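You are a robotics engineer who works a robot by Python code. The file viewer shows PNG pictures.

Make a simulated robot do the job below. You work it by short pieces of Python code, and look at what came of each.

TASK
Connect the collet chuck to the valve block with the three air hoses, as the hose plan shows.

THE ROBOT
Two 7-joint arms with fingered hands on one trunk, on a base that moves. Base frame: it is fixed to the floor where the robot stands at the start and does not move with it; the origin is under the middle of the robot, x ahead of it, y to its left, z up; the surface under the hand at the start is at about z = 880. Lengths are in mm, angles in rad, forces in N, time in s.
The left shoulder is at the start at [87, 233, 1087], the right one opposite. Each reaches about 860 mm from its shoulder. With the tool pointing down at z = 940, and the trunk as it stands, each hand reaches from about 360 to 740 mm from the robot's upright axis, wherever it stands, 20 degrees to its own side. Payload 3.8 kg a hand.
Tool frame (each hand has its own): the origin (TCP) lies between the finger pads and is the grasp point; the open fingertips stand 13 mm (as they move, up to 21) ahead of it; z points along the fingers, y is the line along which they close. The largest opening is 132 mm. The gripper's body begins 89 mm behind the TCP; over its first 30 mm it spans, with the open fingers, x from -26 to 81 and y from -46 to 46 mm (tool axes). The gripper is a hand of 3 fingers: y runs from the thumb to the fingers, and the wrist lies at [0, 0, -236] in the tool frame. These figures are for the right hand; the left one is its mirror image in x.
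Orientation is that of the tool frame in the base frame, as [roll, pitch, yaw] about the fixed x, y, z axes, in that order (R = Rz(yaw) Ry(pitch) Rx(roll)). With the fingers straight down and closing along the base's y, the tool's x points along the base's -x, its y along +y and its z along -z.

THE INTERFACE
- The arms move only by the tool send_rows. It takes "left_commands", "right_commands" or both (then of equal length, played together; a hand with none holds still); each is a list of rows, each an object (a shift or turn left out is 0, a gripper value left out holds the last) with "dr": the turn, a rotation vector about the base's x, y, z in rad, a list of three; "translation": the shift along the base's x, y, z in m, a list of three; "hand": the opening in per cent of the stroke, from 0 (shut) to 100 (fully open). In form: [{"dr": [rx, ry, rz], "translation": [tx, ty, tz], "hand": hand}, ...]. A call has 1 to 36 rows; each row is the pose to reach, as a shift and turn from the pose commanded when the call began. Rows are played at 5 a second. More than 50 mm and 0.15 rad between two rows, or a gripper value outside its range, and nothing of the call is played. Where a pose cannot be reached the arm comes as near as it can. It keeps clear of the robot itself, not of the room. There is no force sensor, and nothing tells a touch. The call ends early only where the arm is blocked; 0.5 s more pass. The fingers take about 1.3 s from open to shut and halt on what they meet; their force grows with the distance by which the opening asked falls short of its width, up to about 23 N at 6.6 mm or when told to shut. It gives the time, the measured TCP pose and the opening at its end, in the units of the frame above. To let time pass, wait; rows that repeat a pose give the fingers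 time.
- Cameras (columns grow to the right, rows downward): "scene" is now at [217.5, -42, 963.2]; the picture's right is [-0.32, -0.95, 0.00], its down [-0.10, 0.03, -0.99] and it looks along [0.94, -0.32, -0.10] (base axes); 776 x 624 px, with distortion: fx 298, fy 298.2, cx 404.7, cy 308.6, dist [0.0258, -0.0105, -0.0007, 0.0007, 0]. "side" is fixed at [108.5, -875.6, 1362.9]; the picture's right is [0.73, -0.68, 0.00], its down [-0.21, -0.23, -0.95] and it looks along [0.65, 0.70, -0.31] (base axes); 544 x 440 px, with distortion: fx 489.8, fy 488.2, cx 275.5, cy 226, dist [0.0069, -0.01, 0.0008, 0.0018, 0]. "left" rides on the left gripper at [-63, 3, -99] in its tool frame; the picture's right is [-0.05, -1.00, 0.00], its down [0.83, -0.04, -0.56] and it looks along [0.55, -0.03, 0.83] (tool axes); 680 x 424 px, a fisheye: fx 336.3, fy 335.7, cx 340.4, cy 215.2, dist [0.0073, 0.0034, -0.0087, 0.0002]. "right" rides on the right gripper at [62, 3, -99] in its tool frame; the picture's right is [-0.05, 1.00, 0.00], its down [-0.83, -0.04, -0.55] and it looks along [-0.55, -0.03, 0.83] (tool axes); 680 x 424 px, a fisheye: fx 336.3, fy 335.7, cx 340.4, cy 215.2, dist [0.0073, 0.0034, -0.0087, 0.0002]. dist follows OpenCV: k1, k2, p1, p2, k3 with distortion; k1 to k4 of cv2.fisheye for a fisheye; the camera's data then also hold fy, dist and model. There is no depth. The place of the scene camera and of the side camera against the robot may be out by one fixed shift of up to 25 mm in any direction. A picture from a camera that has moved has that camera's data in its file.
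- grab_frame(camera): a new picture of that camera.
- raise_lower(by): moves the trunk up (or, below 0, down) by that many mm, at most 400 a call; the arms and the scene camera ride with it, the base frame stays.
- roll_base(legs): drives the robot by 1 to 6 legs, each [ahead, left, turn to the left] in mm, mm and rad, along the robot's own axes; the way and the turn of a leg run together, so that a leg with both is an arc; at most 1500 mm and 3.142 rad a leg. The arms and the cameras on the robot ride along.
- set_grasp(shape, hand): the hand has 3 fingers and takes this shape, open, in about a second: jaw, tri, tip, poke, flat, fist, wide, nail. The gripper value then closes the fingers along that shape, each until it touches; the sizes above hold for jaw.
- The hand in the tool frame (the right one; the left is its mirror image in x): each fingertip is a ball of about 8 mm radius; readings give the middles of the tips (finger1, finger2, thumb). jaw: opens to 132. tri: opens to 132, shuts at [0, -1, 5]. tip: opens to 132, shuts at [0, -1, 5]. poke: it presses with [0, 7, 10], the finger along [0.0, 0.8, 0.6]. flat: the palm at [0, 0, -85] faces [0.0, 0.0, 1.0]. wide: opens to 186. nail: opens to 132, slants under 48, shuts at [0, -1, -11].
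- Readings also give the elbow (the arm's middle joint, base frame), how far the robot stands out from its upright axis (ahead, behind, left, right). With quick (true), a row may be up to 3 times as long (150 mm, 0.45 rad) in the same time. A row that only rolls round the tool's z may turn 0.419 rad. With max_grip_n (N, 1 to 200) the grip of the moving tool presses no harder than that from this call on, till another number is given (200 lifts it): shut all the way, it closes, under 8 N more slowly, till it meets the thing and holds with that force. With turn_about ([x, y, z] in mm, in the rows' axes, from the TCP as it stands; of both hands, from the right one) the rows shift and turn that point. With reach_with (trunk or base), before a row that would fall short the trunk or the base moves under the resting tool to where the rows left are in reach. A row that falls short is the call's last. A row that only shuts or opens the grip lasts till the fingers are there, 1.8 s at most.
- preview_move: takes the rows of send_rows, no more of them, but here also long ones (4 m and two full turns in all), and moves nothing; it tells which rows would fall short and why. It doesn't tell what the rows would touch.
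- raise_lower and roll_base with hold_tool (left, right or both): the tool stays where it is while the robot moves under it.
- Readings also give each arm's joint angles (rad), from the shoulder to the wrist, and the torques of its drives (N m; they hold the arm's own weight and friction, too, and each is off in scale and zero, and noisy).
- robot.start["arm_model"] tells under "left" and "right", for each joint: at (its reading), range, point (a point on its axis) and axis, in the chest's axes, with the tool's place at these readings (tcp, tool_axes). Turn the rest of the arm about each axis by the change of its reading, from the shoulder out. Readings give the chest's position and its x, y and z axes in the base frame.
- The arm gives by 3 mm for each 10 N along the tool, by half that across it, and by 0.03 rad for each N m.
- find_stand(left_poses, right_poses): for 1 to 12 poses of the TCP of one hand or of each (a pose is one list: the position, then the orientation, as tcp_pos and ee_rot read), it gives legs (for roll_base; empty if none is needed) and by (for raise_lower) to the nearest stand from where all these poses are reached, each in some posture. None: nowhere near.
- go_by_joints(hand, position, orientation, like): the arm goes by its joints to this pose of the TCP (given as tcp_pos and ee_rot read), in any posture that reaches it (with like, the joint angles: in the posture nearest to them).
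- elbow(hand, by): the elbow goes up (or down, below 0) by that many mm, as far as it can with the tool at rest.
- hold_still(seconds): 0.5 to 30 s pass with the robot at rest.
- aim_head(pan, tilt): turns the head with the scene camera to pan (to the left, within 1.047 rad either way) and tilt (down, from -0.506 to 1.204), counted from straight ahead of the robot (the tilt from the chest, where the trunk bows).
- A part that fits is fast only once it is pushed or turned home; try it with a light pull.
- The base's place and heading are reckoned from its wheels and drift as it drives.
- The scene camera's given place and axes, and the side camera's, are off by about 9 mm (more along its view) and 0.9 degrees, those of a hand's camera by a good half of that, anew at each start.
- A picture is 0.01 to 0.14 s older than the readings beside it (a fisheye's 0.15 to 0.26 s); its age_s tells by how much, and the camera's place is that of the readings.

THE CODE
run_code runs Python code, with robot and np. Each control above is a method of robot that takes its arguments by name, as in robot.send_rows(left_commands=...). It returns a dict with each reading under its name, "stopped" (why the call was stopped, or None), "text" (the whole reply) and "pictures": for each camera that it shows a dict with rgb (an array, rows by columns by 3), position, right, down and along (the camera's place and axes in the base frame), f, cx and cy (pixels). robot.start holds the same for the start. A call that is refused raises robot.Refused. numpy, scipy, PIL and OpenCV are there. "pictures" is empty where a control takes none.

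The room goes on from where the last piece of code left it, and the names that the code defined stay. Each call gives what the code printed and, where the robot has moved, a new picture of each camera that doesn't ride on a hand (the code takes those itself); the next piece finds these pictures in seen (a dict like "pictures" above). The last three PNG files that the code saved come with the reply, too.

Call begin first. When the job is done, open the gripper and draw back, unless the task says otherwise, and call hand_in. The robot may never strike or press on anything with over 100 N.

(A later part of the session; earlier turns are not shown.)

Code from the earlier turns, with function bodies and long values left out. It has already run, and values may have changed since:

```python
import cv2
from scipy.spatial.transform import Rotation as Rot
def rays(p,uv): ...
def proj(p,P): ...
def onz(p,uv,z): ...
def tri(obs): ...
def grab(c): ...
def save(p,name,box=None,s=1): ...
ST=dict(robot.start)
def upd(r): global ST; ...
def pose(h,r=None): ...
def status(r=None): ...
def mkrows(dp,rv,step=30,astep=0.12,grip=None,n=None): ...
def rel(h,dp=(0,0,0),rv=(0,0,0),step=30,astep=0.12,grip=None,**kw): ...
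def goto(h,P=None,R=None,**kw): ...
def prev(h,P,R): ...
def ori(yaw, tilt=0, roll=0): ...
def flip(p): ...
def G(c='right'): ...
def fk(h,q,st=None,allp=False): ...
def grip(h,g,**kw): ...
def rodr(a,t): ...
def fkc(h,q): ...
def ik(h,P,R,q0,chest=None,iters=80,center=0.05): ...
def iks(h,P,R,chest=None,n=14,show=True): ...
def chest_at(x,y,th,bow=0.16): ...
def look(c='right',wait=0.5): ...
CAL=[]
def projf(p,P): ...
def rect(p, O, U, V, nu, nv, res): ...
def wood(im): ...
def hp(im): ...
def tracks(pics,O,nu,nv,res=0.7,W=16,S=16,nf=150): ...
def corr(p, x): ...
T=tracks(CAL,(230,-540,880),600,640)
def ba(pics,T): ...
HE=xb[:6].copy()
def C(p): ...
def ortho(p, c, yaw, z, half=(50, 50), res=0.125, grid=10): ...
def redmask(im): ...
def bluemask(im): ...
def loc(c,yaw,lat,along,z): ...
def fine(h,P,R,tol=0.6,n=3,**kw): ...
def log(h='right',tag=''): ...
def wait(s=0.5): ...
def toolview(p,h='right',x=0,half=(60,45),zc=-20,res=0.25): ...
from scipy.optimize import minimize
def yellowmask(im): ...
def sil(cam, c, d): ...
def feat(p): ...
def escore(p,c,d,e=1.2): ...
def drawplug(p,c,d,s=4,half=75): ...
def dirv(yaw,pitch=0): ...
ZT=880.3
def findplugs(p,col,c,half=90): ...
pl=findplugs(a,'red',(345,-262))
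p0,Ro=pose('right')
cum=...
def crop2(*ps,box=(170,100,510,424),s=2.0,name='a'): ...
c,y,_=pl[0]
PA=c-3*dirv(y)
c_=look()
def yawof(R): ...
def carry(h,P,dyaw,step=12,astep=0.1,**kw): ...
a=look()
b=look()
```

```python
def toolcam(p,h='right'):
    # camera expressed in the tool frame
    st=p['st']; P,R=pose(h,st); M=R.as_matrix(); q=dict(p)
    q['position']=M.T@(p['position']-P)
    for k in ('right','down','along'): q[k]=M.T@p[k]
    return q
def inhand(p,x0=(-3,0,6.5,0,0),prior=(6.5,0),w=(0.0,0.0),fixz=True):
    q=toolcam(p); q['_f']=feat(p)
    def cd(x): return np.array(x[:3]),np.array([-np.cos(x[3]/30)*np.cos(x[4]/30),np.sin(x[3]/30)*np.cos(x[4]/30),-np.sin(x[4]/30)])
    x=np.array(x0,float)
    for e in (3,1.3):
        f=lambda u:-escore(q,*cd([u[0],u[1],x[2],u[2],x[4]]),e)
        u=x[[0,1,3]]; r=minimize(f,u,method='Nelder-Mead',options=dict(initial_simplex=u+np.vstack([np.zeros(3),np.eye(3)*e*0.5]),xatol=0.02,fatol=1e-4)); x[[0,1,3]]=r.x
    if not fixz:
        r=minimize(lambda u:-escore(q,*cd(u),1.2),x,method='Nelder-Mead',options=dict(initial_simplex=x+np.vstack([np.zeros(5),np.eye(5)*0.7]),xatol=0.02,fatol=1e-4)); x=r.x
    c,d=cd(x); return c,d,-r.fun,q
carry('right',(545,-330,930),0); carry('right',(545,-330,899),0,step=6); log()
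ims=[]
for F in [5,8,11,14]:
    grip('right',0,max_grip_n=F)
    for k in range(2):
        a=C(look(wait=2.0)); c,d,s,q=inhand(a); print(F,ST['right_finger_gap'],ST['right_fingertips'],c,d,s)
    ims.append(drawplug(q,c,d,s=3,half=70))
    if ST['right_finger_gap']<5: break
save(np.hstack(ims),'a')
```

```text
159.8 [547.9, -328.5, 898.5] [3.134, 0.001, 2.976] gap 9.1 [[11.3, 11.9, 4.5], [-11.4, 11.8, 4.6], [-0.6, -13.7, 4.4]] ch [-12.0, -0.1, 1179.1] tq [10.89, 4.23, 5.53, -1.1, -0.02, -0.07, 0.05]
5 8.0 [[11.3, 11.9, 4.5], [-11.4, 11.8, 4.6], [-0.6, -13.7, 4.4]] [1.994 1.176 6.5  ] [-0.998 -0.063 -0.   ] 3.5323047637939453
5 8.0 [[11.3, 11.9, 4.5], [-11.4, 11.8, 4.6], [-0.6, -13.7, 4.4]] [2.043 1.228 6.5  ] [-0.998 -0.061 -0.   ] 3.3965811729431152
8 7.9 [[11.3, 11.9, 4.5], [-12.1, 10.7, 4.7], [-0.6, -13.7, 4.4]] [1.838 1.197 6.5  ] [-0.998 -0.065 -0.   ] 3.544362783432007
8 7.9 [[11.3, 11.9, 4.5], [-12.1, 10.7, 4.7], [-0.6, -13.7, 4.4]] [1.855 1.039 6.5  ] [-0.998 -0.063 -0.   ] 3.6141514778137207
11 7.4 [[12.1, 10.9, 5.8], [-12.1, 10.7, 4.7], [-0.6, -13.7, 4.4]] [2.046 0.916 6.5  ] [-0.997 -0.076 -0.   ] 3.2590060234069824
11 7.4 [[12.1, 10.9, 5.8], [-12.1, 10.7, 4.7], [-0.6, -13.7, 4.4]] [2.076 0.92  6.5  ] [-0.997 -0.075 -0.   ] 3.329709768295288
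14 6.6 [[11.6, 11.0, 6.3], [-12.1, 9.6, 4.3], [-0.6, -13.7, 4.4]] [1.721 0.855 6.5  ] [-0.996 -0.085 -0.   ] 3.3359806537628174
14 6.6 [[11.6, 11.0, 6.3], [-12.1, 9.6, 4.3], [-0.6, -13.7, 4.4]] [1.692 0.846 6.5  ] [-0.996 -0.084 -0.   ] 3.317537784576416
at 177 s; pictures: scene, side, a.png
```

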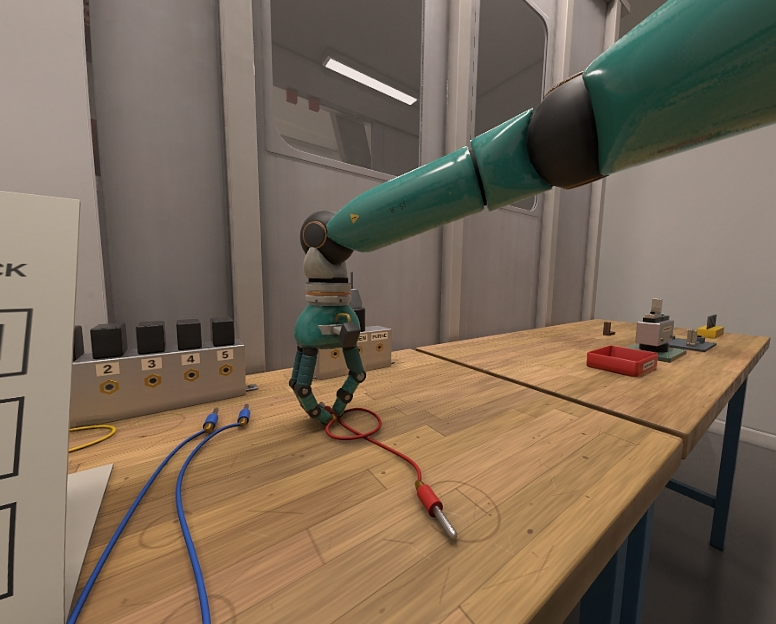

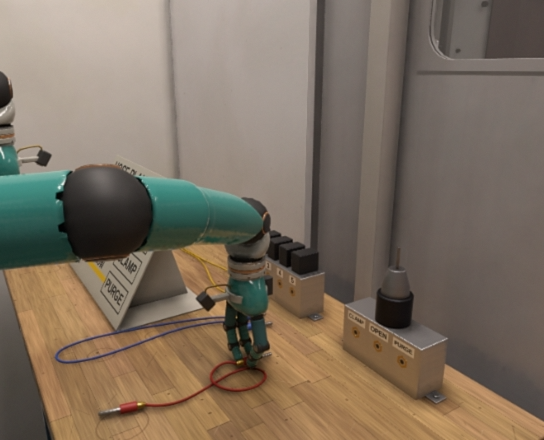

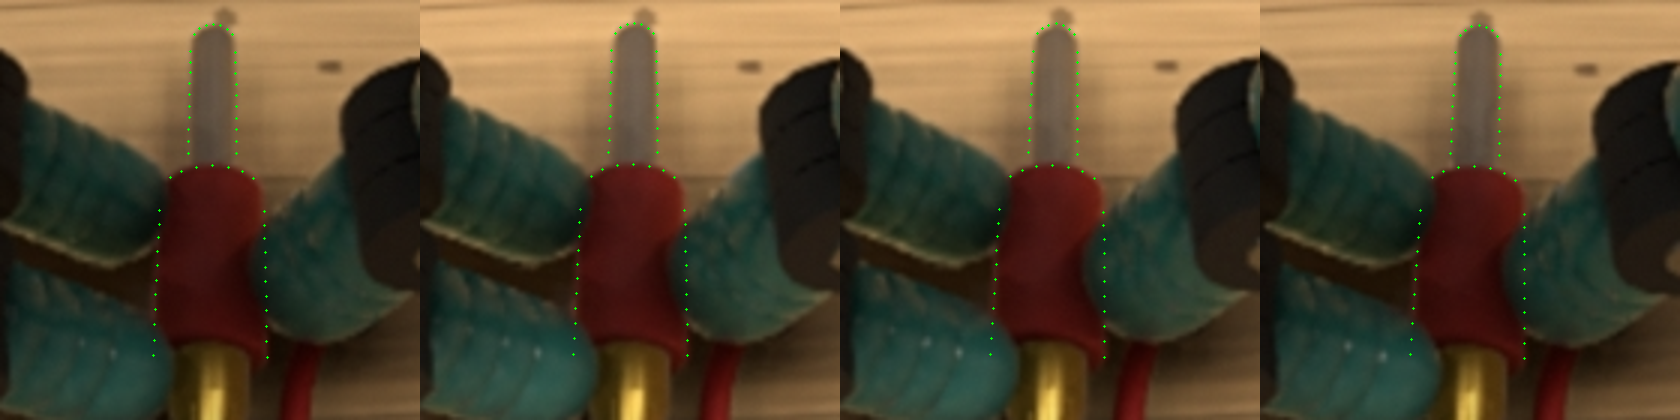

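```python
print(q['position'],q['along'])
im=cv2.resize(a['rgb'][100:340,220:460],None,fx=4,fy=4,interpolation=cv2.INTER_CUBIC)
for t,rr in zip(ST['right_fingertips'],(8,8,8)):
    u=(projf(q,t)[0]-[220,100]+0.5)*4; rad=336*np.arcsin(rr/np.linalg.norm(np.array(t)-q['position']))*4
    cv2.circle(im,tuple(u.round().astype(int).tolist()),int(rad),(255,255,0),1)
save(im,'a')
print(inhand(a,fixz=False)[:3])
for p in (c_,):
    print(inhand(C(p))[:3], inhand(C(p),fixz=False)[:3])
print(inhand(C(p),x0=(-2.4,1,7.1,0,0))[:3])
```

```text
[ 61.824   6.223 -97.549] [-0.555 -0.023  0.831]
(array([-7.125,  0.195, 18.569]), array([-0.992, -0.09 , -0.083]), np.float64(3.318391799926758))
(array([-2.004,  0.664,  6.5  ]), array([-0.999, -0.042, -0.   ]), np.float64(3.8022892475128174)) (array([-4.21 ,  0.49 , 10.256]), array([-0.997, -0.041, -0.067]), np.float64(3.8168466091156006))
(array([-2.421,  0.641,  7.1  ]), array([-0.999, -0.042, -0.   ]), np.float64(3.78829026222229))
at 177 s; pictures: a.png
```

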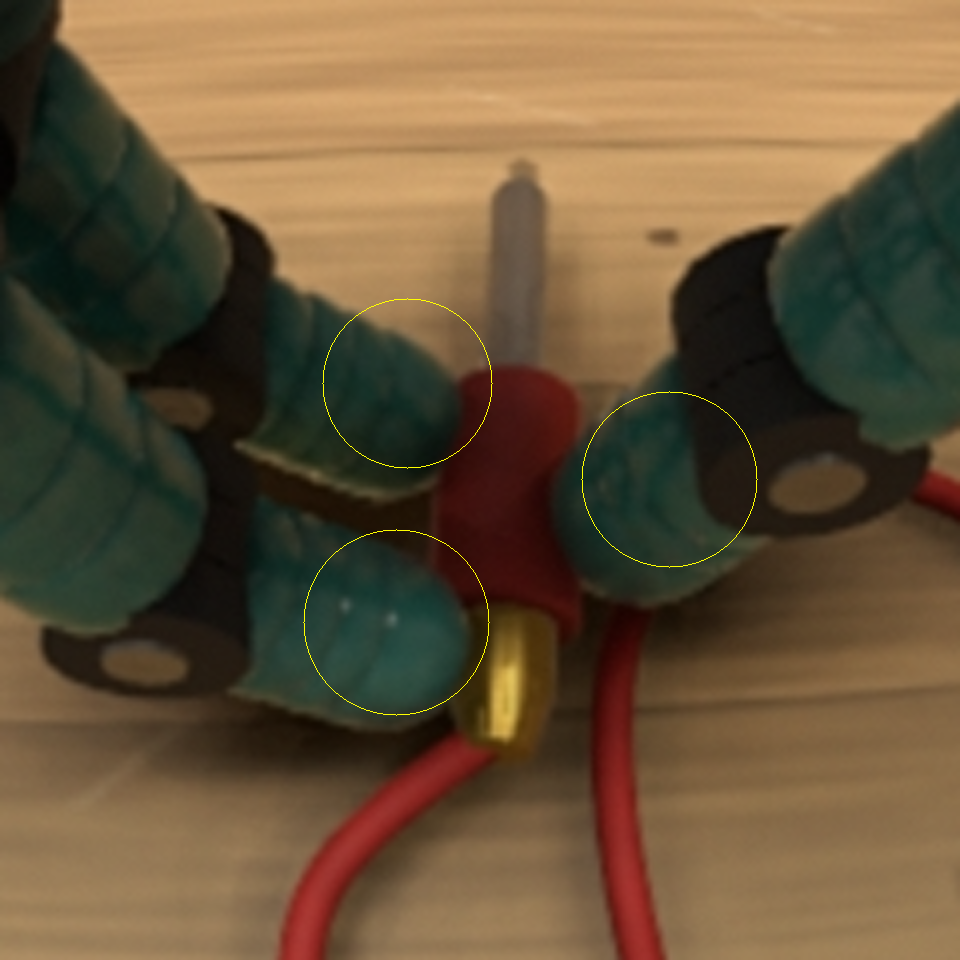

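```python
for p in [c_,b,G(),G()]+CAL[:4]:
    t=toolcam(p); print(t['position'],t['along'],t['right'],t['cx'],t['cy'])
t=toolcam(a); print(t['position'],t['along'],t['right'],t['cx'],t['cy'])
t=toolcam(C(c_)); print(t['position'],t['along'],t['right'],t['cx'],t['cy'])
crop2(c_,a,box=(280,120,420,320),s=5)
```

```text
[ 61.876   4.049 -99.572] [-0.555 -0.028  0.832] [ 0.051 -0.999  0.   ] 338.6 207.8
[ 62.357   4.414 -99.932] [-0.554 -0.028  0.832] [ 0.051 -0.999  0.   ] 338.6 207.8
[ 63.986   4.435 -98.533] [-0.553 -0.03   0.833] [ 0.053 -0.999 -0.001] 338.6 207.8
[ 63.986   4.435 -98.533] [-0.553 -0.03   0.833] [ 0.053 -0.999 -0.001] 338.6 207.8
[  62.905    3.89  -100.631] [-0.555 -0.028  0.831] [ 0.052 -0.999  0.   ] 338.6 207.8
[ 63.534   5.046 -99.172] [-0.554 -0.028  0.832] [ 0.051 -0.999  0.   ] 338.6 207.8
[ 63.816   2.468 -99.737] [-0.555 -0.029  0.832] [ 0.051 -0.999 -0.   ] 338.6 207.8
[ 64.686   3.901 -98.109] [-0.555 -0.028  0.832] [ 0.051 -0.999  0.   ] 338.6 207.8
[ 61.824   6.223 -97.549] [-0.555 -0.023  0.831] [ 0.04  -0.999 -0.001] 338.6 207.8
[ 59.716   5.842 -98.593] [-0.557 -0.021  0.83 ] [ 0.039 -0.999  0.   ] 338.6 207.8
at 177 s; pictures: a.png
```

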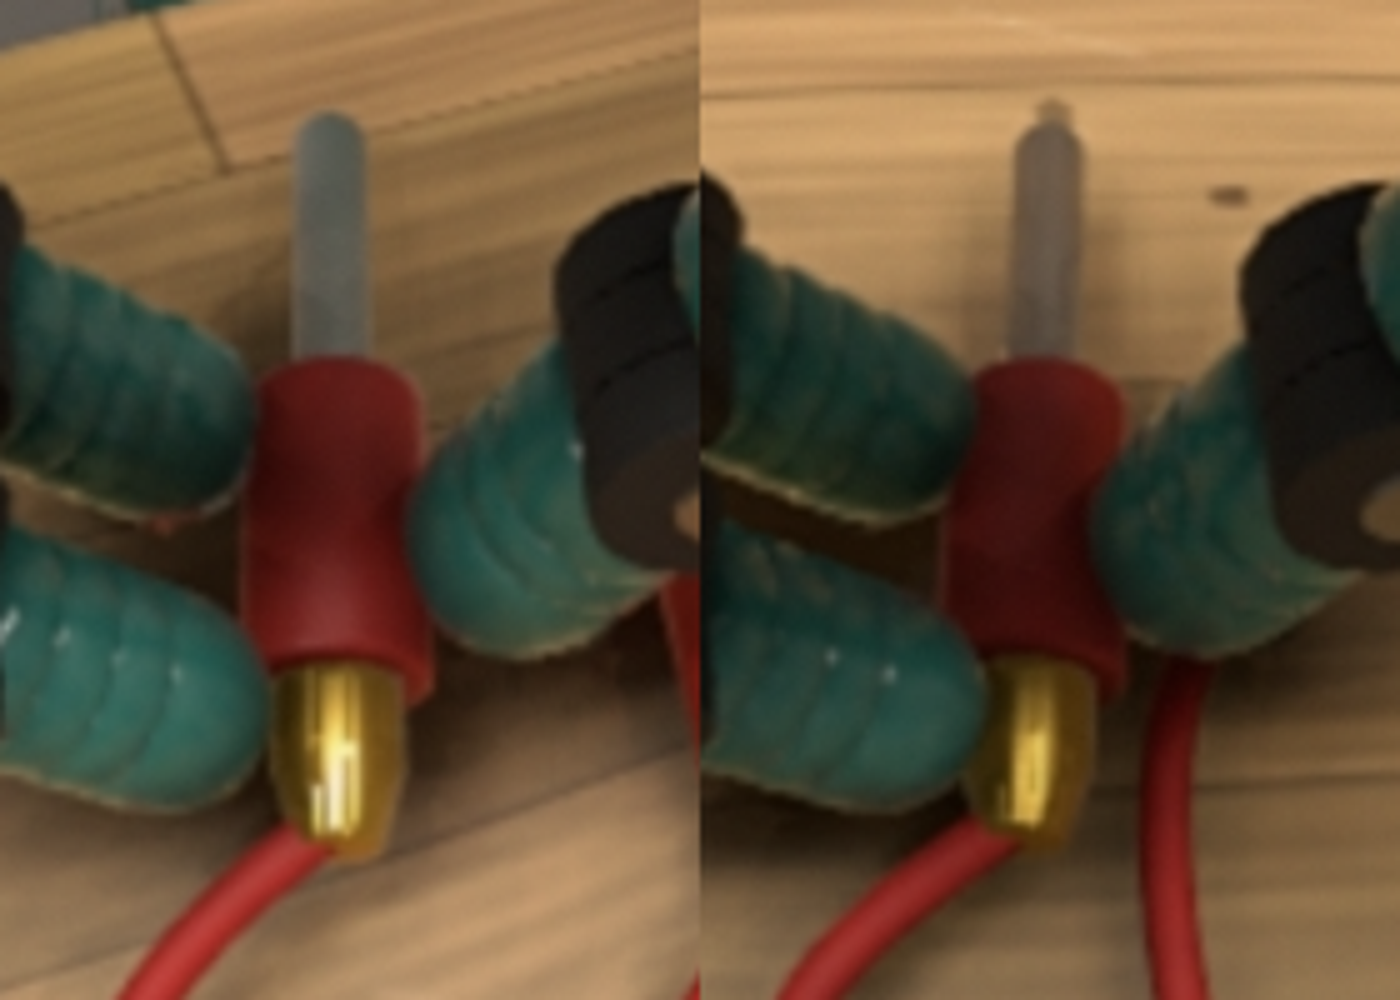

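```python
MOUNT_P=np.array([62.,2.8,-99.]); _M=np.array([[0.0517,-0.9987,0],[0.8305,0.043,0.5553],[-0.5545,-0.0285,0.8317]]).T
_t=[toolcam(p) for p in CAL]; _M=np.mean([np.array([t['right'],t['down'],t['along']]).T for t in _t],0); _u,_s,_v=np.linalg.svd(_M); MOUNT_R=_u@_v
print(MOUNT_R.T,np.mean([t['position'] for t in _t],0),np.std([t['position'] for t in _t],0))
def campose(p):
    # p: raw (uncorrected) flipped right picture
    M=np.array([p['right'],p['down'],p['along']]).T; u,s,v=np.linalg.svd(M); R=u@v@MOUNT_R.T
    return p['position']-R@MOUNT_P,Rot.from_matrix(R)
def tcam(p):
    q=dict(p); q['position']=MOUNT_P.copy(); q['right'],q['down'],q['along']=MOUNT_R.T; return corr(q,HE)
toolcam=lambda p,h='right':tcam(p)
print(campose(G())[0],pose('right')[0])
rel('right',(0,0,894-campose(G())[0][2]),step=2); print(campose(G())[0]); 
grip('right',17,max_grip_n=5); wait(); rel('right',(0,0,30),step=8)
a=look(); save(a,'a',s=1.5)
p0,Ro=campose(a); cum=np.zeros(3)
for dp,step in [((1,0,0),1),((1,0,0),1),((1,0,0),1),((0,1,0),1),((0,1,0),1),((0,0,1),1),((0,0,1),1),((10,0,0),1),((-10,0,0),1),((10,0,0),10),((-10,0,0),10),((0,0,10),1),((0,0,-10),1),((0,10,0),10),((0,-10,0),10)]:
    rel('right',dp,step=step); cum+=dp; P,R=campose(look())
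    print(dp,step,'cam',P-p0-cum,'tcp',pose('right')[0]-p0-cum,(R*Ro.inv()).as_rotvec()*1000)
```

```text
[[ 0.052 -0.999 -0.   ]
 [ 0.831  0.043  0.555]
 [-0.554 -0.029  0.832]] [ 62.673   3.263 -99.734] [1.104 0.961 0.679]
[ 546.048 -326.521  898.051] [ 547.9 -328.4  898.6]
[ 546.636 -328.659  897.558]
(1, 0, 0) 1 cam [ 3.011  1.382 -0.903] tcp [ 2.243 -1.198 -3.254] [-0.627  0.18   2.368]
(1, 0, 0) 1 cam [ 0.605  0.058 -1.843] tcp [ 3.643 -1.098 -2.754] [-0.581 -0.827  1.895]
(1, 0, 0) 1 cam [ 0.792  0.238 -2.973] tcp [ 2.743 -1.098 -4.154] [ 1.253 -0.695  1.875]
(0, 1, 0) 1 cam [ 0.795 -0.747 -2.973] tcp [ 2.743 -2.098 -4.154] [ 1.343 -0.72   1.976]
(0, 1, 0) 1 cam [ 1.548 -0.247 -2.389] tcp [ 1.843 -0.598 -3.054] [-0.077 -0.161  2.647]
(0, 0, 1) 1 cam [ 2.768  0.051 -2.665] tcp [ 2.343  0.002 -1.454] [-1.19  -0.342  2.774]
(0, 0, 1) 1 cam [-0.518 -0.103 -2.386] tcp [ 0.543 -2.298 -1.954] [ 1.708 -0.576  2.096]
(10, 0, 0) 1 cam [ 1.717  0.009 -1.729] tcp [ 1.943 -0.798 -1.454] [-1.517 -0.854  2.611]
(-10, 0, 0) 1 cam [ 0.557  0.64  -2.921] tcp [ 1.743 -1.298 -3.254] [ 0.304 -1.361  1.809]
(10, 0, 0) 10 cam [ 0.884  0.616 -2.536] tcp [ 0.243  0.102 -2.454] [1.581 0.283 0.98 ]
(-10, 0, 0) 10 cam [ 1.544 -0.209 -0.507] tcp [ 1.943 -1.298 -0.854] [-0.704  1.905  2.646]
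(0, 0, 10) 1 cam [ 0.983  0.629 -2.726] tcp [ 1.343 -0.598 -2.254] [0.484 0.334 1.336]
(0, 0, -10) 1 cam [ 1.482  0.006 -2.863] tcp [ 0.443 -0.898 -3.854] [ 0.083 -0.632  1.603]
(0, 10, 0) 10 cam [-0.573 -0.009 -3.068] tcp [ 1.643 -1.598 -3.754] [1.125 0.895 1.31 ]
(0, -10, 0) 10 cam [ 0.739  0.496 -2.888] tcp [ 2.243 -2.098 -4.054] [ 0.247 -0.244  1.183]
at 204 s; pictures: scene, side, a.png
```

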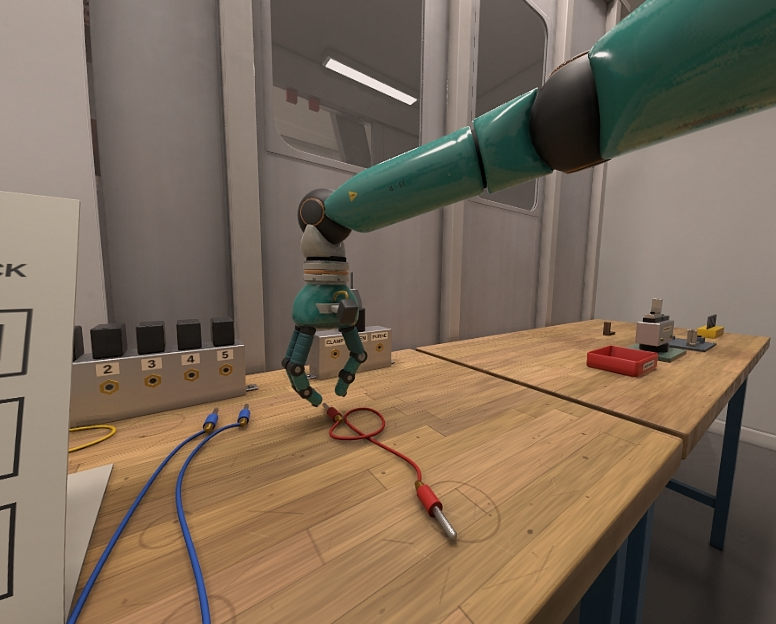

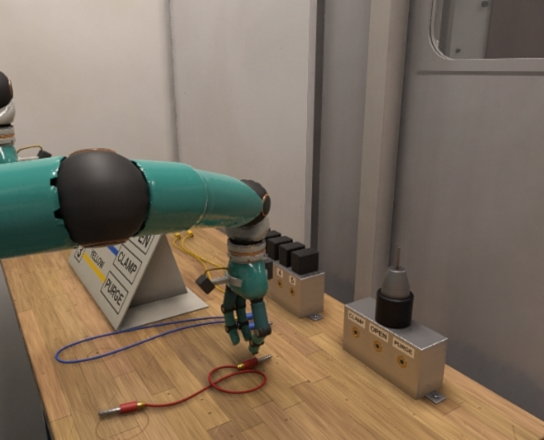

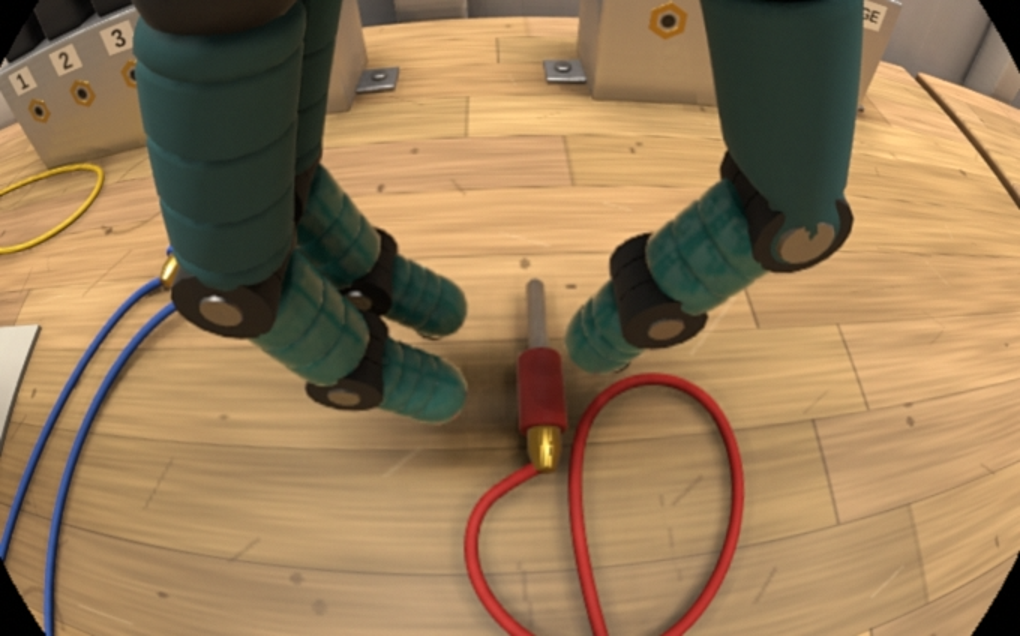

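```python
EST={h:pose(h) for h in ('left','right')}
def fuse(h,P,R,k):
    p,r=EST[h]
    if np.linalg.norm(P-p)>6 or (R*r.inv()).magnitude()>0.04: k=1
    EST[h]=(p+k*(P-p),Rot.from_rotvec(k*(R*r.inv()).as_rotvec())*r)
def sync():
    for h in EST: EST[h]=pose(h)
def rel(h,dp=(0,0,0),rv=(0,0,0),step=30,astep=0.12,grip=None,k=None,**kw):
    dp=np.array(dp,float);rv=np.array(rv,float)
    n=max(1,int(np.ceil(max(np.linalg.norm(dp)/step,np.linalg.norm(rv)/astep))))
    m=int(np.ceil(n/36))
    for j in range(m):
        r=upd(robot.send_rows(**{h+'_commands':mkrows(dp/m,rv/m,step,astep,grip)},**kw))
        if r.get('stopped'): break
    EST[h]=(EST[h][0]+dp,Rot.from_rotvec(rv)*EST[h][1])
    size=np.linalg.norm(dp)+200*np.linalg.norm(rv)
    fuse(h,*pose(h),k if k is not None else min(0.7,0.15+size/150))
    return r
def goto(h,P=None,R=None,**kw):
    p,Rc=EST[h]
    dp=np.zeros(3) if P is None else np.array(P,float)-p
    rv=np.zeros(3) if R is None else (R*Rc.inv()).as_rotvec()
    r=rel(h,dp,rv,**kw)
    p,Rc=EST[h]
    e=(0 if P is None else np.linalg.norm(p-P)); ea=(0 if R is None else (R*Rc.inv()).magnitude())
    if e>4 or ea>0.03: print('goto err',e,ea)
    return r
def carry(h,P,dyaw,step=12,astep=0.1,**kw):
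    return rel(h,np.array(P,float)-EST[h][0],(0,0,dyaw),step=step,astep=astep,**kw)
def rcam(P,R,p):
    q=dict(p); M=R.as_matrix(); q['position']=P+M@MOUNT_P; q['right'],q['down'],q['along']=(M@MOUNT_R).T; return q
def lookf(wait_s=0.5):
    # right picture with filtered pose and hand-eye correction
    wait(wait_s); p=G('right'); fuse('right',*campose(p),0.25)
    q=rcam(*EST['right'],p); q['est']=EST['right']; q['raw']={k:p[k] for k in ('position','right','down','along')}
    return corr(q,HE)
# redo hand-eye with both readings averaged
CAL2=[]
for p in CAL:
    P1,R1_=campose(p); P2,R2_=pose('right',p['st'])
    CAL2.append(rcam((P1+P2)/2,R1_*Rot.from_rotvec(0.5*(R1_.inv()*R2_).as_rotvec()),p))
xb2=ba(CAL2,T)
rel('right',(0,0,40))
carry('right',(370,-280,940),2.75-yawof(EST['right'][1]),step=30,astep=0.14,grip=40)
a=lookf(); pl=findplugs(a,'red',(335,-262)); print(pl)
save(a,'a',s=1.5)
```

```text
he [-1.853 -1.623  0.204] [ 2.236 -6.283 -8.807] z 881.2413466852747 sd [0.293 0.649 1.416 0.001 0.002 0.003 1.194] med 0.1433734580894167
[[-0.343  0.042 -1.036  0.959 -0.117  0.706]
 [ 0.048 -0.849  0.153 -0.142 -0.486  0.937]
 [-0.059  0.307 -0.27  -2.241  0.066  1.193]
 [ 0.036 -0.085 -0.291 -3.634  0.173 -0.286]
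 [ 0.577  0.129  0.637  0.488 -2.817 -0.633]
 [ 0.096 -0.744  0.19   1.065  0.312 -1.126]
 [-0.142  0.233 -0.169 -0.618 -0.189 -0.527]
 [ 0.037  0.032  1.184  0.491  1.488 -0.297]
 [-0.106 -0.16  -0.16   2.582  0.516  0.111]
 [ 0.001  0.436  0.109 -0.275 -0.044 -0.245]]
[(array([ 345.587, -303.496,  886.8  ]), np.float64(2.768623438860713), np.float64(3.7394981384277344))]
at 210 s; pictures: scene, side, a.png
```

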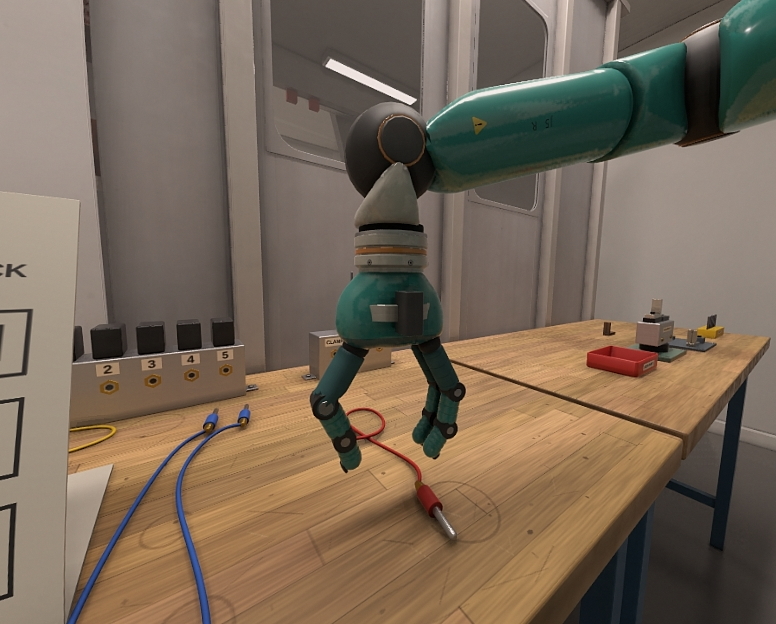

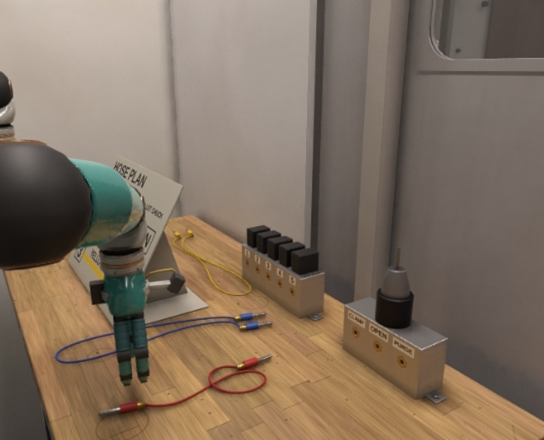

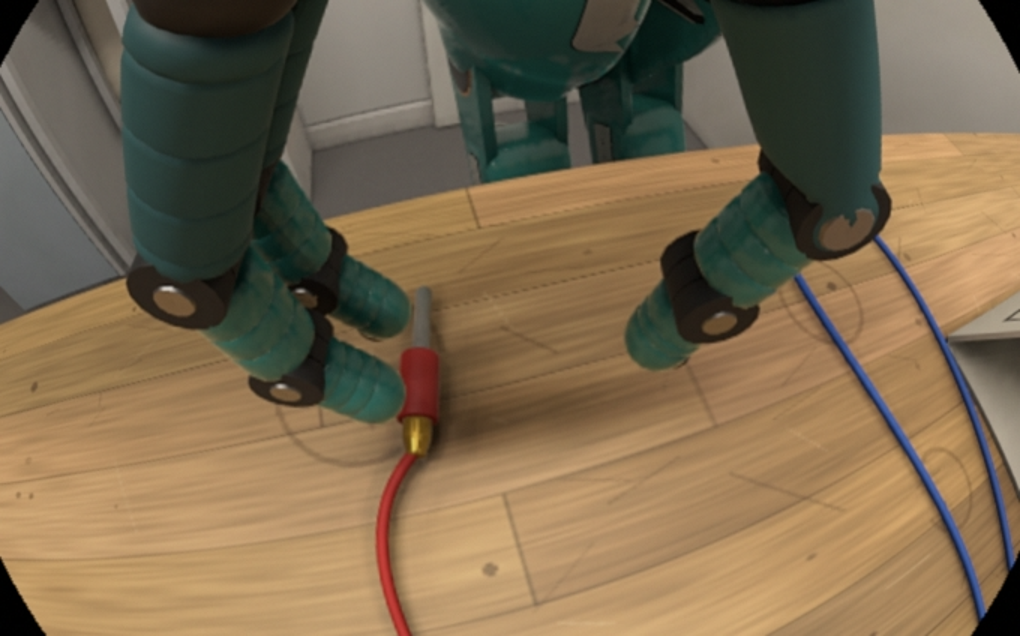

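```python
def refine(p,c,y):
    x=np.r_[c[:2],y*30]
    for e in (3,1.3):
        r=minimize(lambda x:-escore(p,np.r_[x[:2],ZT+6.5],dirv(x[2]/30),e),x,method='Nelder-Mead',options=dict(initial_simplex=x+np.vstack([np.zeros(3),np.eye(3)*e*0.5]),xatol=0.03,fatol=1e-3)); x=r.x
    return np.r_[x[:2],ZT+6.5],x[2]/30,-r.fun
def hover(c,y,shift=3,g=19,dz=16):
    P=c-shift*dirv(y); P[2]=893+dz
    goto('right',P,ori(y),step=15,grip=g)
    a=lookf(); c2,y2,s=refine(a,c,y); print('refined',c2-c,y2-y,s)
    return c2,y2,a
def pick(c,y,shift=3,zg=893.0,F=5,lift=16):
    P=c-shift*dirv(y); P[2]=zg+6
    goto('right',P,ori(y),step=4); P[2]=zg
    goto('right',P,None,step=1.5,k=0.0)
    a=lookf(); print('down',campose(G())[0]-P,pose('right')[0]-P)
    grip('right',0,max_grip_n=F); wait(0.6); b=lookf()
    rel('right',(0,0,lift),step=5); d=lookf(); print('gap',ST['right_finger_gap'],ST['right_fingertips'])
    return a,b,d
c,y,_=pl[0]
c,y,a=hover(c,y)
ps=pick(c,y); crop2(*ps,s=1.6)
if ST['right_finger_gap']>5:
    rel('right',(0,0,35),step=8)
    carry('right',(390,-440,945),-1.4); 
    carry('right',(520,-500,935),-0.17-yawof(EST['right'][1])); save(lookf(),'b',s=1.5); log()
```

```text
refined [-1.079  0.005  0.   ] -0.015524525503366693 3.753659963607788
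down [1.389 0.828 2.882] [-0.484  0.027  2.7  ]
gap 10.1 [[12.1, 13.0, 4.8], [-11.9, 13.2, 6.3], [-0.2, -13.0, 3.8]]
 227.0 [519.4, -499.6, 932.7] [3.141, -0.001, 2.974] gap 8.6 [[12.1, 13.0, 4.8], [-11.7, 12.7, 6.9], [-0.2, -13.0, 3.8]] ch [-11.0, 0.9, 1179.2] tq [9.72, 5.17, 5.23, -1.34, 0.04, -0.03, 0.06]
at 227 s; pictures: scene, side, a.png, b.png
```

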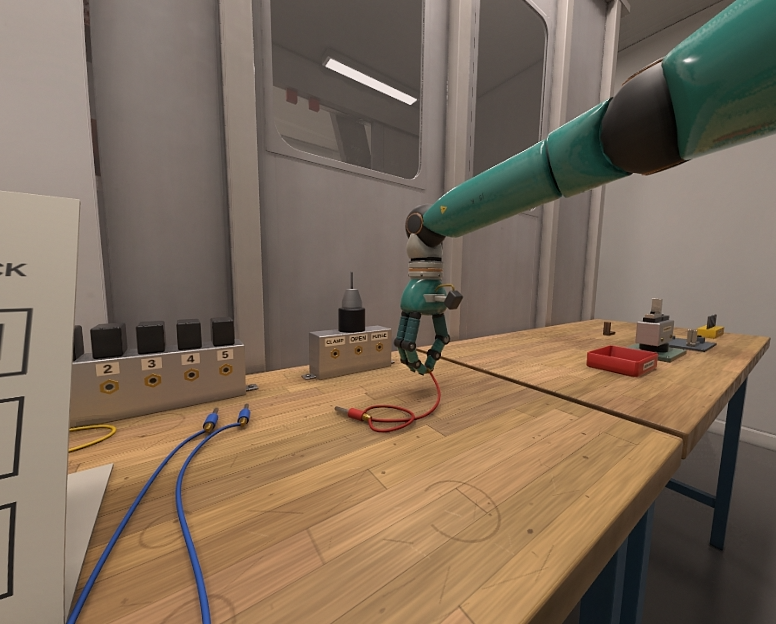

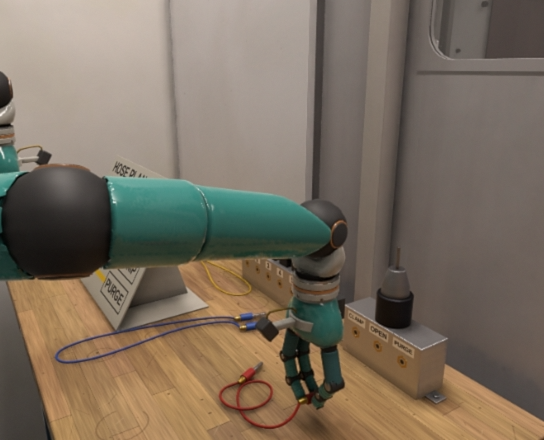

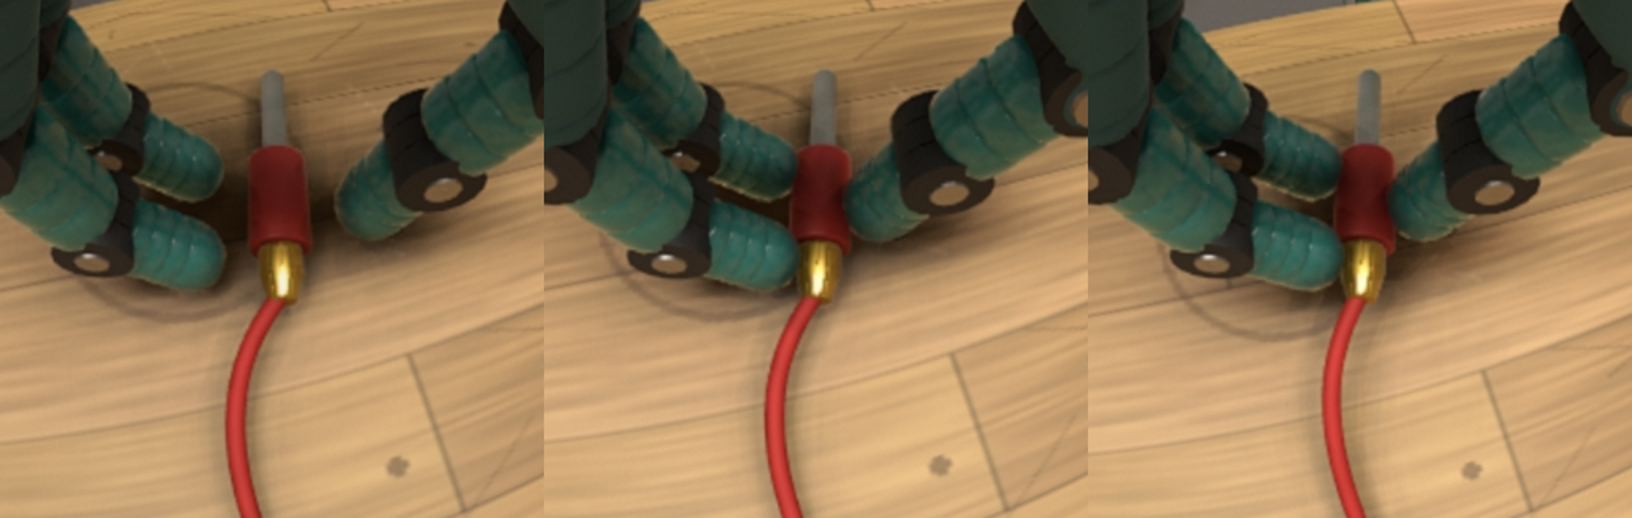

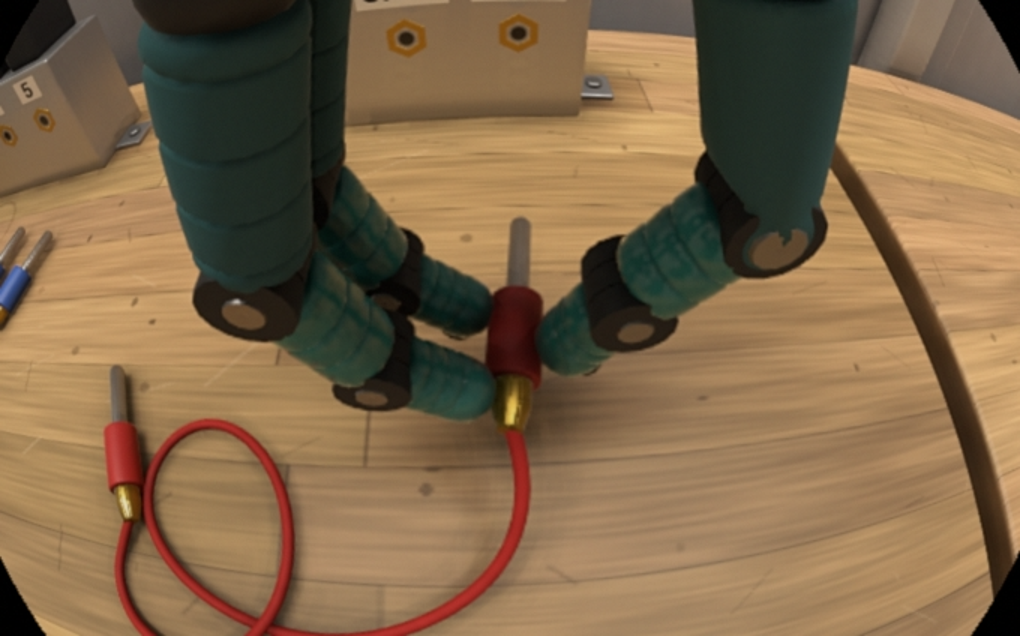

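```python
def put(z=895,g=19,up=35):
    p=EST['right'][0].copy(); p[2]=z+8; goto('right',p,None,step=8); p[2]=z; goto('right',p,None,step=2,k=0)
    grip('right',g); wait(); rel('right',(0,0,up),step=8)
put()
goto('right',(470,-420,1020),ori(-0.17),grip=100)
a=lookf(); save(a,'a',s=1.5)
for P,R in [((200,380,1090),ori(0)),((150,420,1090),ori(0.5)),((230,330,1100),ori(0))]:
    print(P,prev('left',P,R))
```

```text
(200, 380, 1090) every row is in reach
left fingertips at the last pose, as now bent (base frame): [[212.0, 454.0, 1085.0], [188.0, 454.0, 1085.0], [200.0, 305.0, 1086.0]]
(150, 420, 1090) left hand would fall short: row 5, 6, 7, 8, 9, 10 (row 5: joint 4, 6 at its end (1 is at the shoulder); short by 15.0 mm and 0.017 rad; another posture of the arm reaches the last pose; with reach_with the robot looks for a place from which the rows are in reach)
left fingertips at the last pose, as now bent (base frame): [[125.0, 490.0, 1085.0], [104.0, 479.0, 1085.0], [186.0, 354.0, 1086.0]]
(230, 330, 1100) every row is in reach
left fingertips at the last pose, as now bent (base frame): [[242.0, 404.0, 1095.0], [218.0, 404.0, 1095.0], [230.0, 255.0, 1096.0]]
at 235 s; pictures: scene, side, a.png
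```

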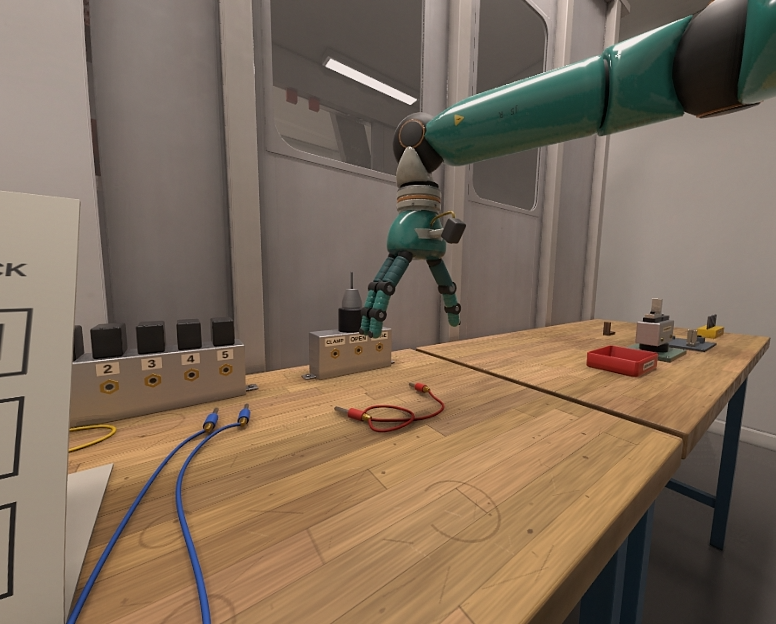

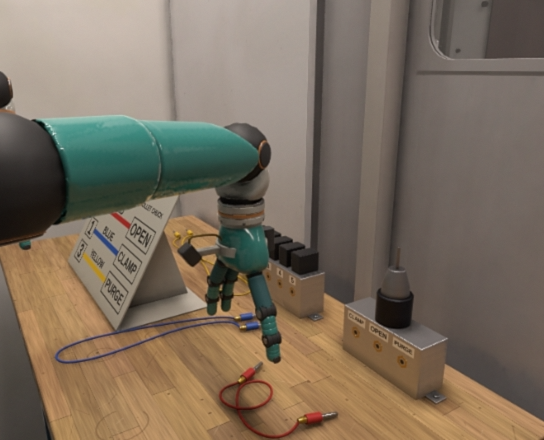

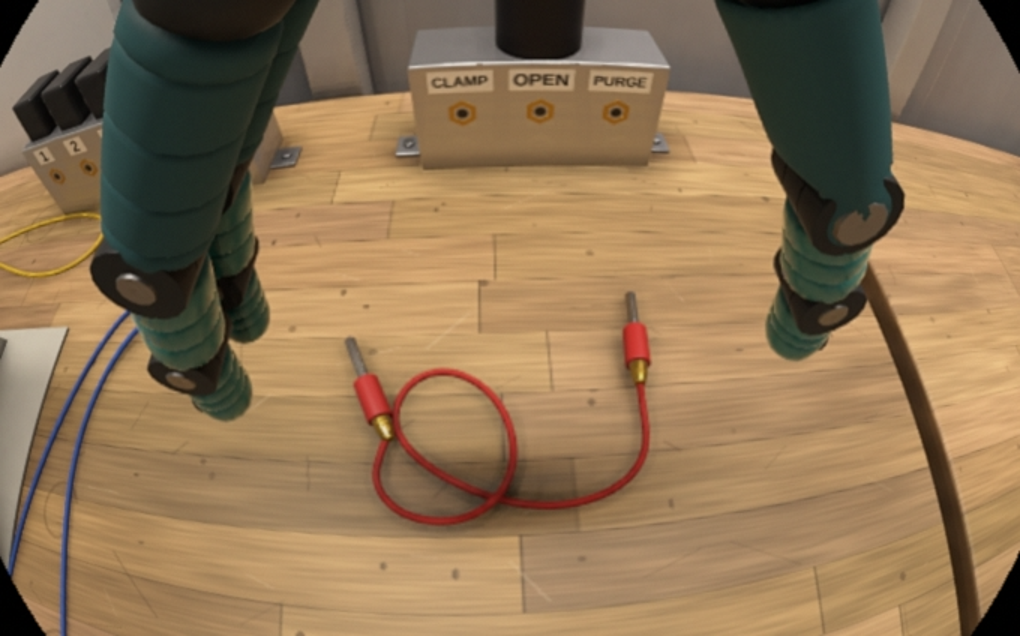

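```python
goto('left',(215,370,1090),ori(0),grip=30)
goto('right',(300,-380,960),ori(1.9,0.45))
a=lookf(); 
im=rect(a,(-100,0,1150),(1,0,0),(0,0,-1),500,650,1.0).copy()
for k in range(-100,400,50): im[::4,k+100]=255; cv2.putText(im,str(k),(k+102,12),0,0.35,(255,255,255),1)
for k in range(550,1151,50): im[1150-k,::4]=255; cv2.putText(im,str(k),(2,1150-k-2),0,0.35,(255,255,255),1)
save(im,'a',s=1.4); save(a,'b',s=1.3); status()
```

```text
left [213.7, 369.7, 1091.1] [3.14, -0.003, 3.141] gap 39.5 jaw q [1.276, 2.283, -0.836, 2.449, -0.965, 1.478, -0.984] elb [-47.6, 515.0, 1337.4]
right [300.3, -378.6, 960.5] [-3.137, 0.45, -1.246] gap 130.8 jaw q [1.408, 1.908, -1.546, 1.997, -0.911, 1.213, -0.145] elb [60.4, -546.3, 1279.7]
t 242.0 base [1.2, 2.7, -0.001] trunk [-475.0, 7.0] out [386.0, 280.0, 594.0, 618.0] chest [-10.9, 0.9, 1179.1] [0.9882, 0.0, -0.1532]
at 242 s; pictures: scene, side, a.png, b.png
```

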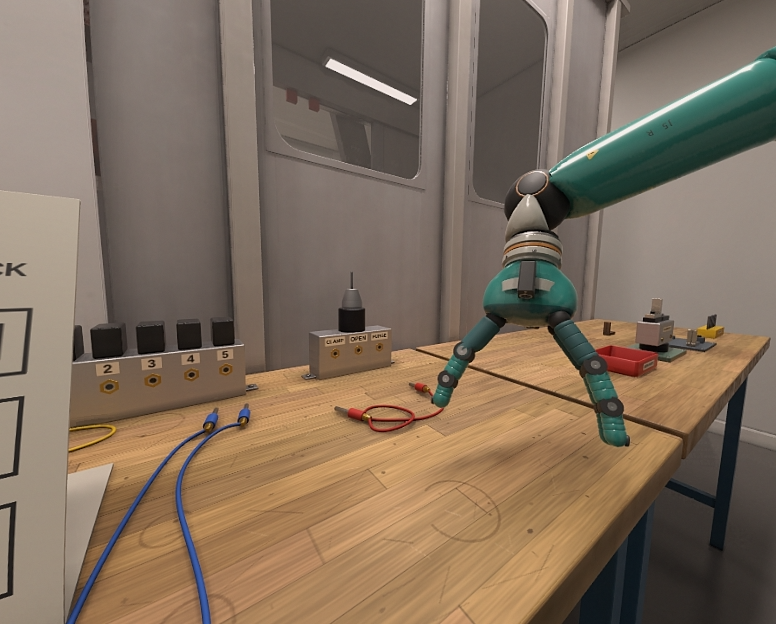

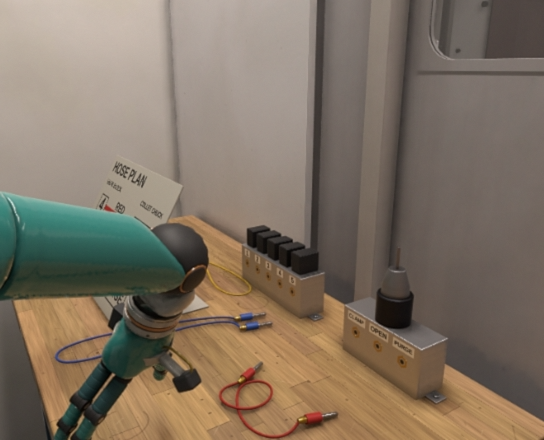

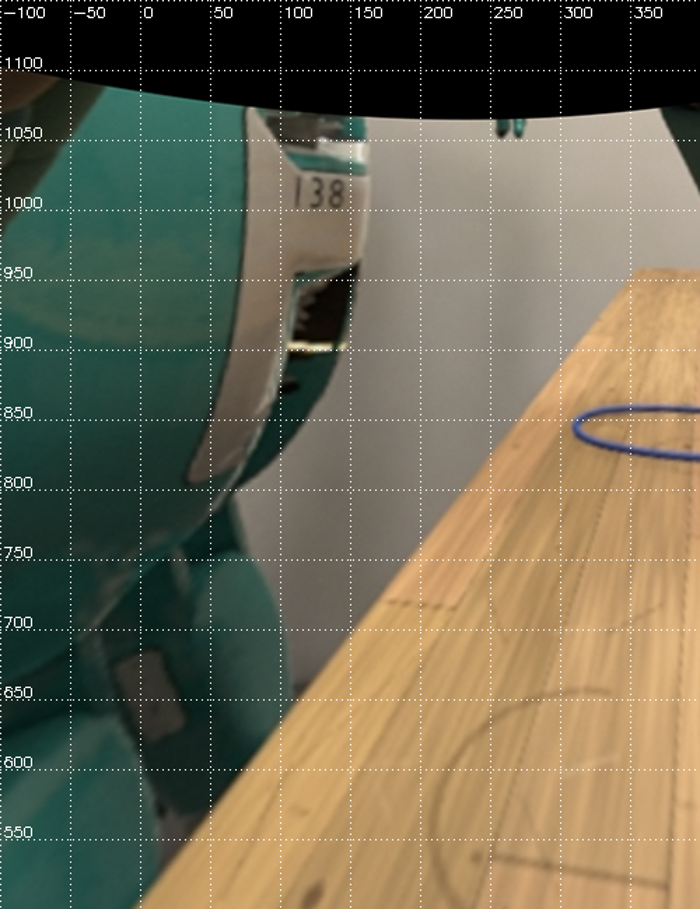

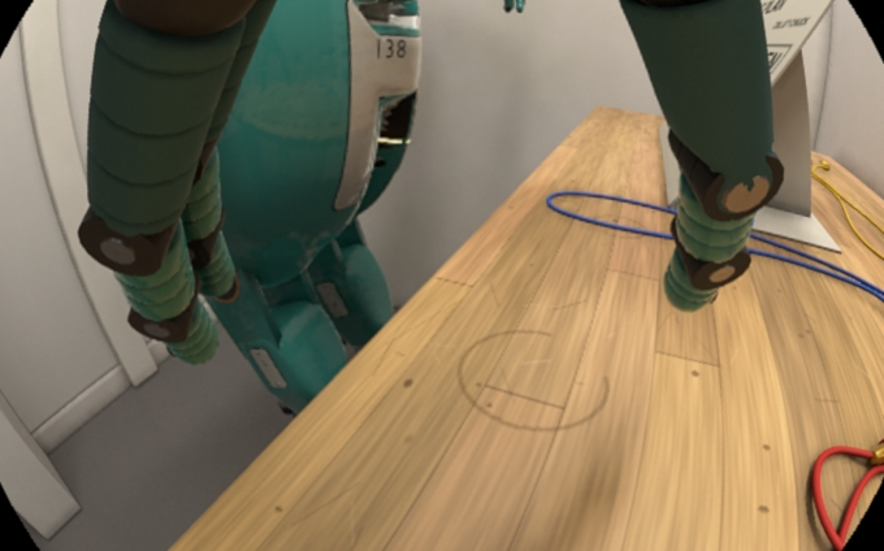

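```python
q0=[1.9,0.7,-1.8,1.0,-0.8,1.2,2.0]
for base in [(115,-40,-0.17),(115,-40,0.0),(115,-40,0.15),(108,-80,0.1),(108,-80,0.25),(120,-10,0.1)]:
    ch=chest_at(*base,0.16); s=''
    for n,P,R in [('p1',(745,-58,943),ori(-0.17,0,0.35)),('p1v',(745,-58,943),ori(-0.17,0,0)),('p3',(730,-150,943),ori(-0.17,0,0.0)),('purge',(660,-527,943),ori(-0.17,0,0.0)),('blue',(640,-211,893),ori(-0.39)),('loop',(700,-90,890),ori(0,0,0.2))]:
        q,e,m,pts=ik('right',P,R,q0,ch); s+=f' {n}: e{e:.0f} m{m:.2f} q4 {q[3]:.2f}'+(f' elb{pts[3].round()}' if n=='p1' else '')
    print(base,s)
```

```text
(115, -40, -0.17)  p1: e27 m0.40 q4 0.43 elb[ 430. -243. 1192.] p1v: e71 m0.40 q4 0.43 p3: e22 m0.42 q4 0.46 purge: e0 m0.61 q4 0.66 blue: e0 m0.36 q4 1.23 loop: e0 m0.51 q4 0.55
(115, -40, 0.0)  p1: e0 m0.70 q4 0.74 elb[ 471. -277. 1216.] p1v: e23 m0.47 q4 0.50 p3: e0 m0.67 q4 0.79 purge: e0 m0.69 q4 1.02 blue: e0 m0.22 q4 1.46 loop: e0 m0.77 q4 0.99
(115, -40, 0.15)  p1: e0 m0.63 q4 1.06 elb[ 500. -311. 1243.] p1v: e0 m0.58 q4 0.73 p3: e0 m0.54 q4 1.10 purge: e0 m0.73 q4 1.22 blue: e0 m0.11 q4 1.64 loop: e0 m0.64 q4 1.25
(108, -80, 0.1)  p1: e0 m0.68 q4 0.81 elb[ 487. -300. 1223.] p1v: e18 m0.39 q4 0.43 p3: e0 m0.60 q4 0.86 purge: e0 m0.72 q4 1.23 blue: e0 m0.13 q4 1.52 loop: e0 m0.68 q4 1.04
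(108, -80, 0.25)  p1: e0 m0.55 q4 1.11 elb[ 516. -328. 1250.] p1v: e0 m0.51 q4 0.76 p3: e0 m0.46 q4 1.15 purge: e0 m0.76 q4 1.39 blue: e0 m0.01 q4 1.69 loop: e0 m0.56 q4 1.28
(120, -10, 0.1)  p1: e0 m0.68 q4 1.06 elb[ 492. -300. 1241.] p1v: e0 m0.61 q4 0.76 p3: e0 m0.60 q4 1.09 purge: e0 m0.70 q4 1.09 blue: e0 m0.17 q4 1.63 loop: e0 m0.69 q4 1.24
at 242 s; pictures: none, as the robot has not moved
```

```python
goto('right',(360,-400,1020),ori(-0.1))
r=upd(robot.roll_base(legs=[[0,0,0.1],[108,-38,0]])); sync(); status()
upd(robot.aim_head(pan=-0.7,tilt=0.25))
a=lookf(); save(a,'a',s=1.5)
```

```text
left [287.1, 363.8, 1090.2] [3.139, 0.001, -3.038] gap 39.5 jaw q [1.257, 2.257, -0.843, 2.445, -0.981, 1.477, -0.972] elb [16.0, 486.3, 1337.9]
right [512.0, -388.0, 1018.3] [3.137, 0.004, -3.141] gap 130.8 jaw q [1.527, 1.782, -1.356, 2.033, -1.318, 1.445, 2.253] elb [263.6, -554.7, 1285.2]
t 248.2 base [109.6, -25.0, 0.1] trunk [-479.0, 3.0] out [411.0, 280.0, 597.0, 616.0] chest [95.3, -28.4, 1181.6] [0.9858, 0.1019, -0.1338]
at 250 s; pictures: scene, side, a.png
```

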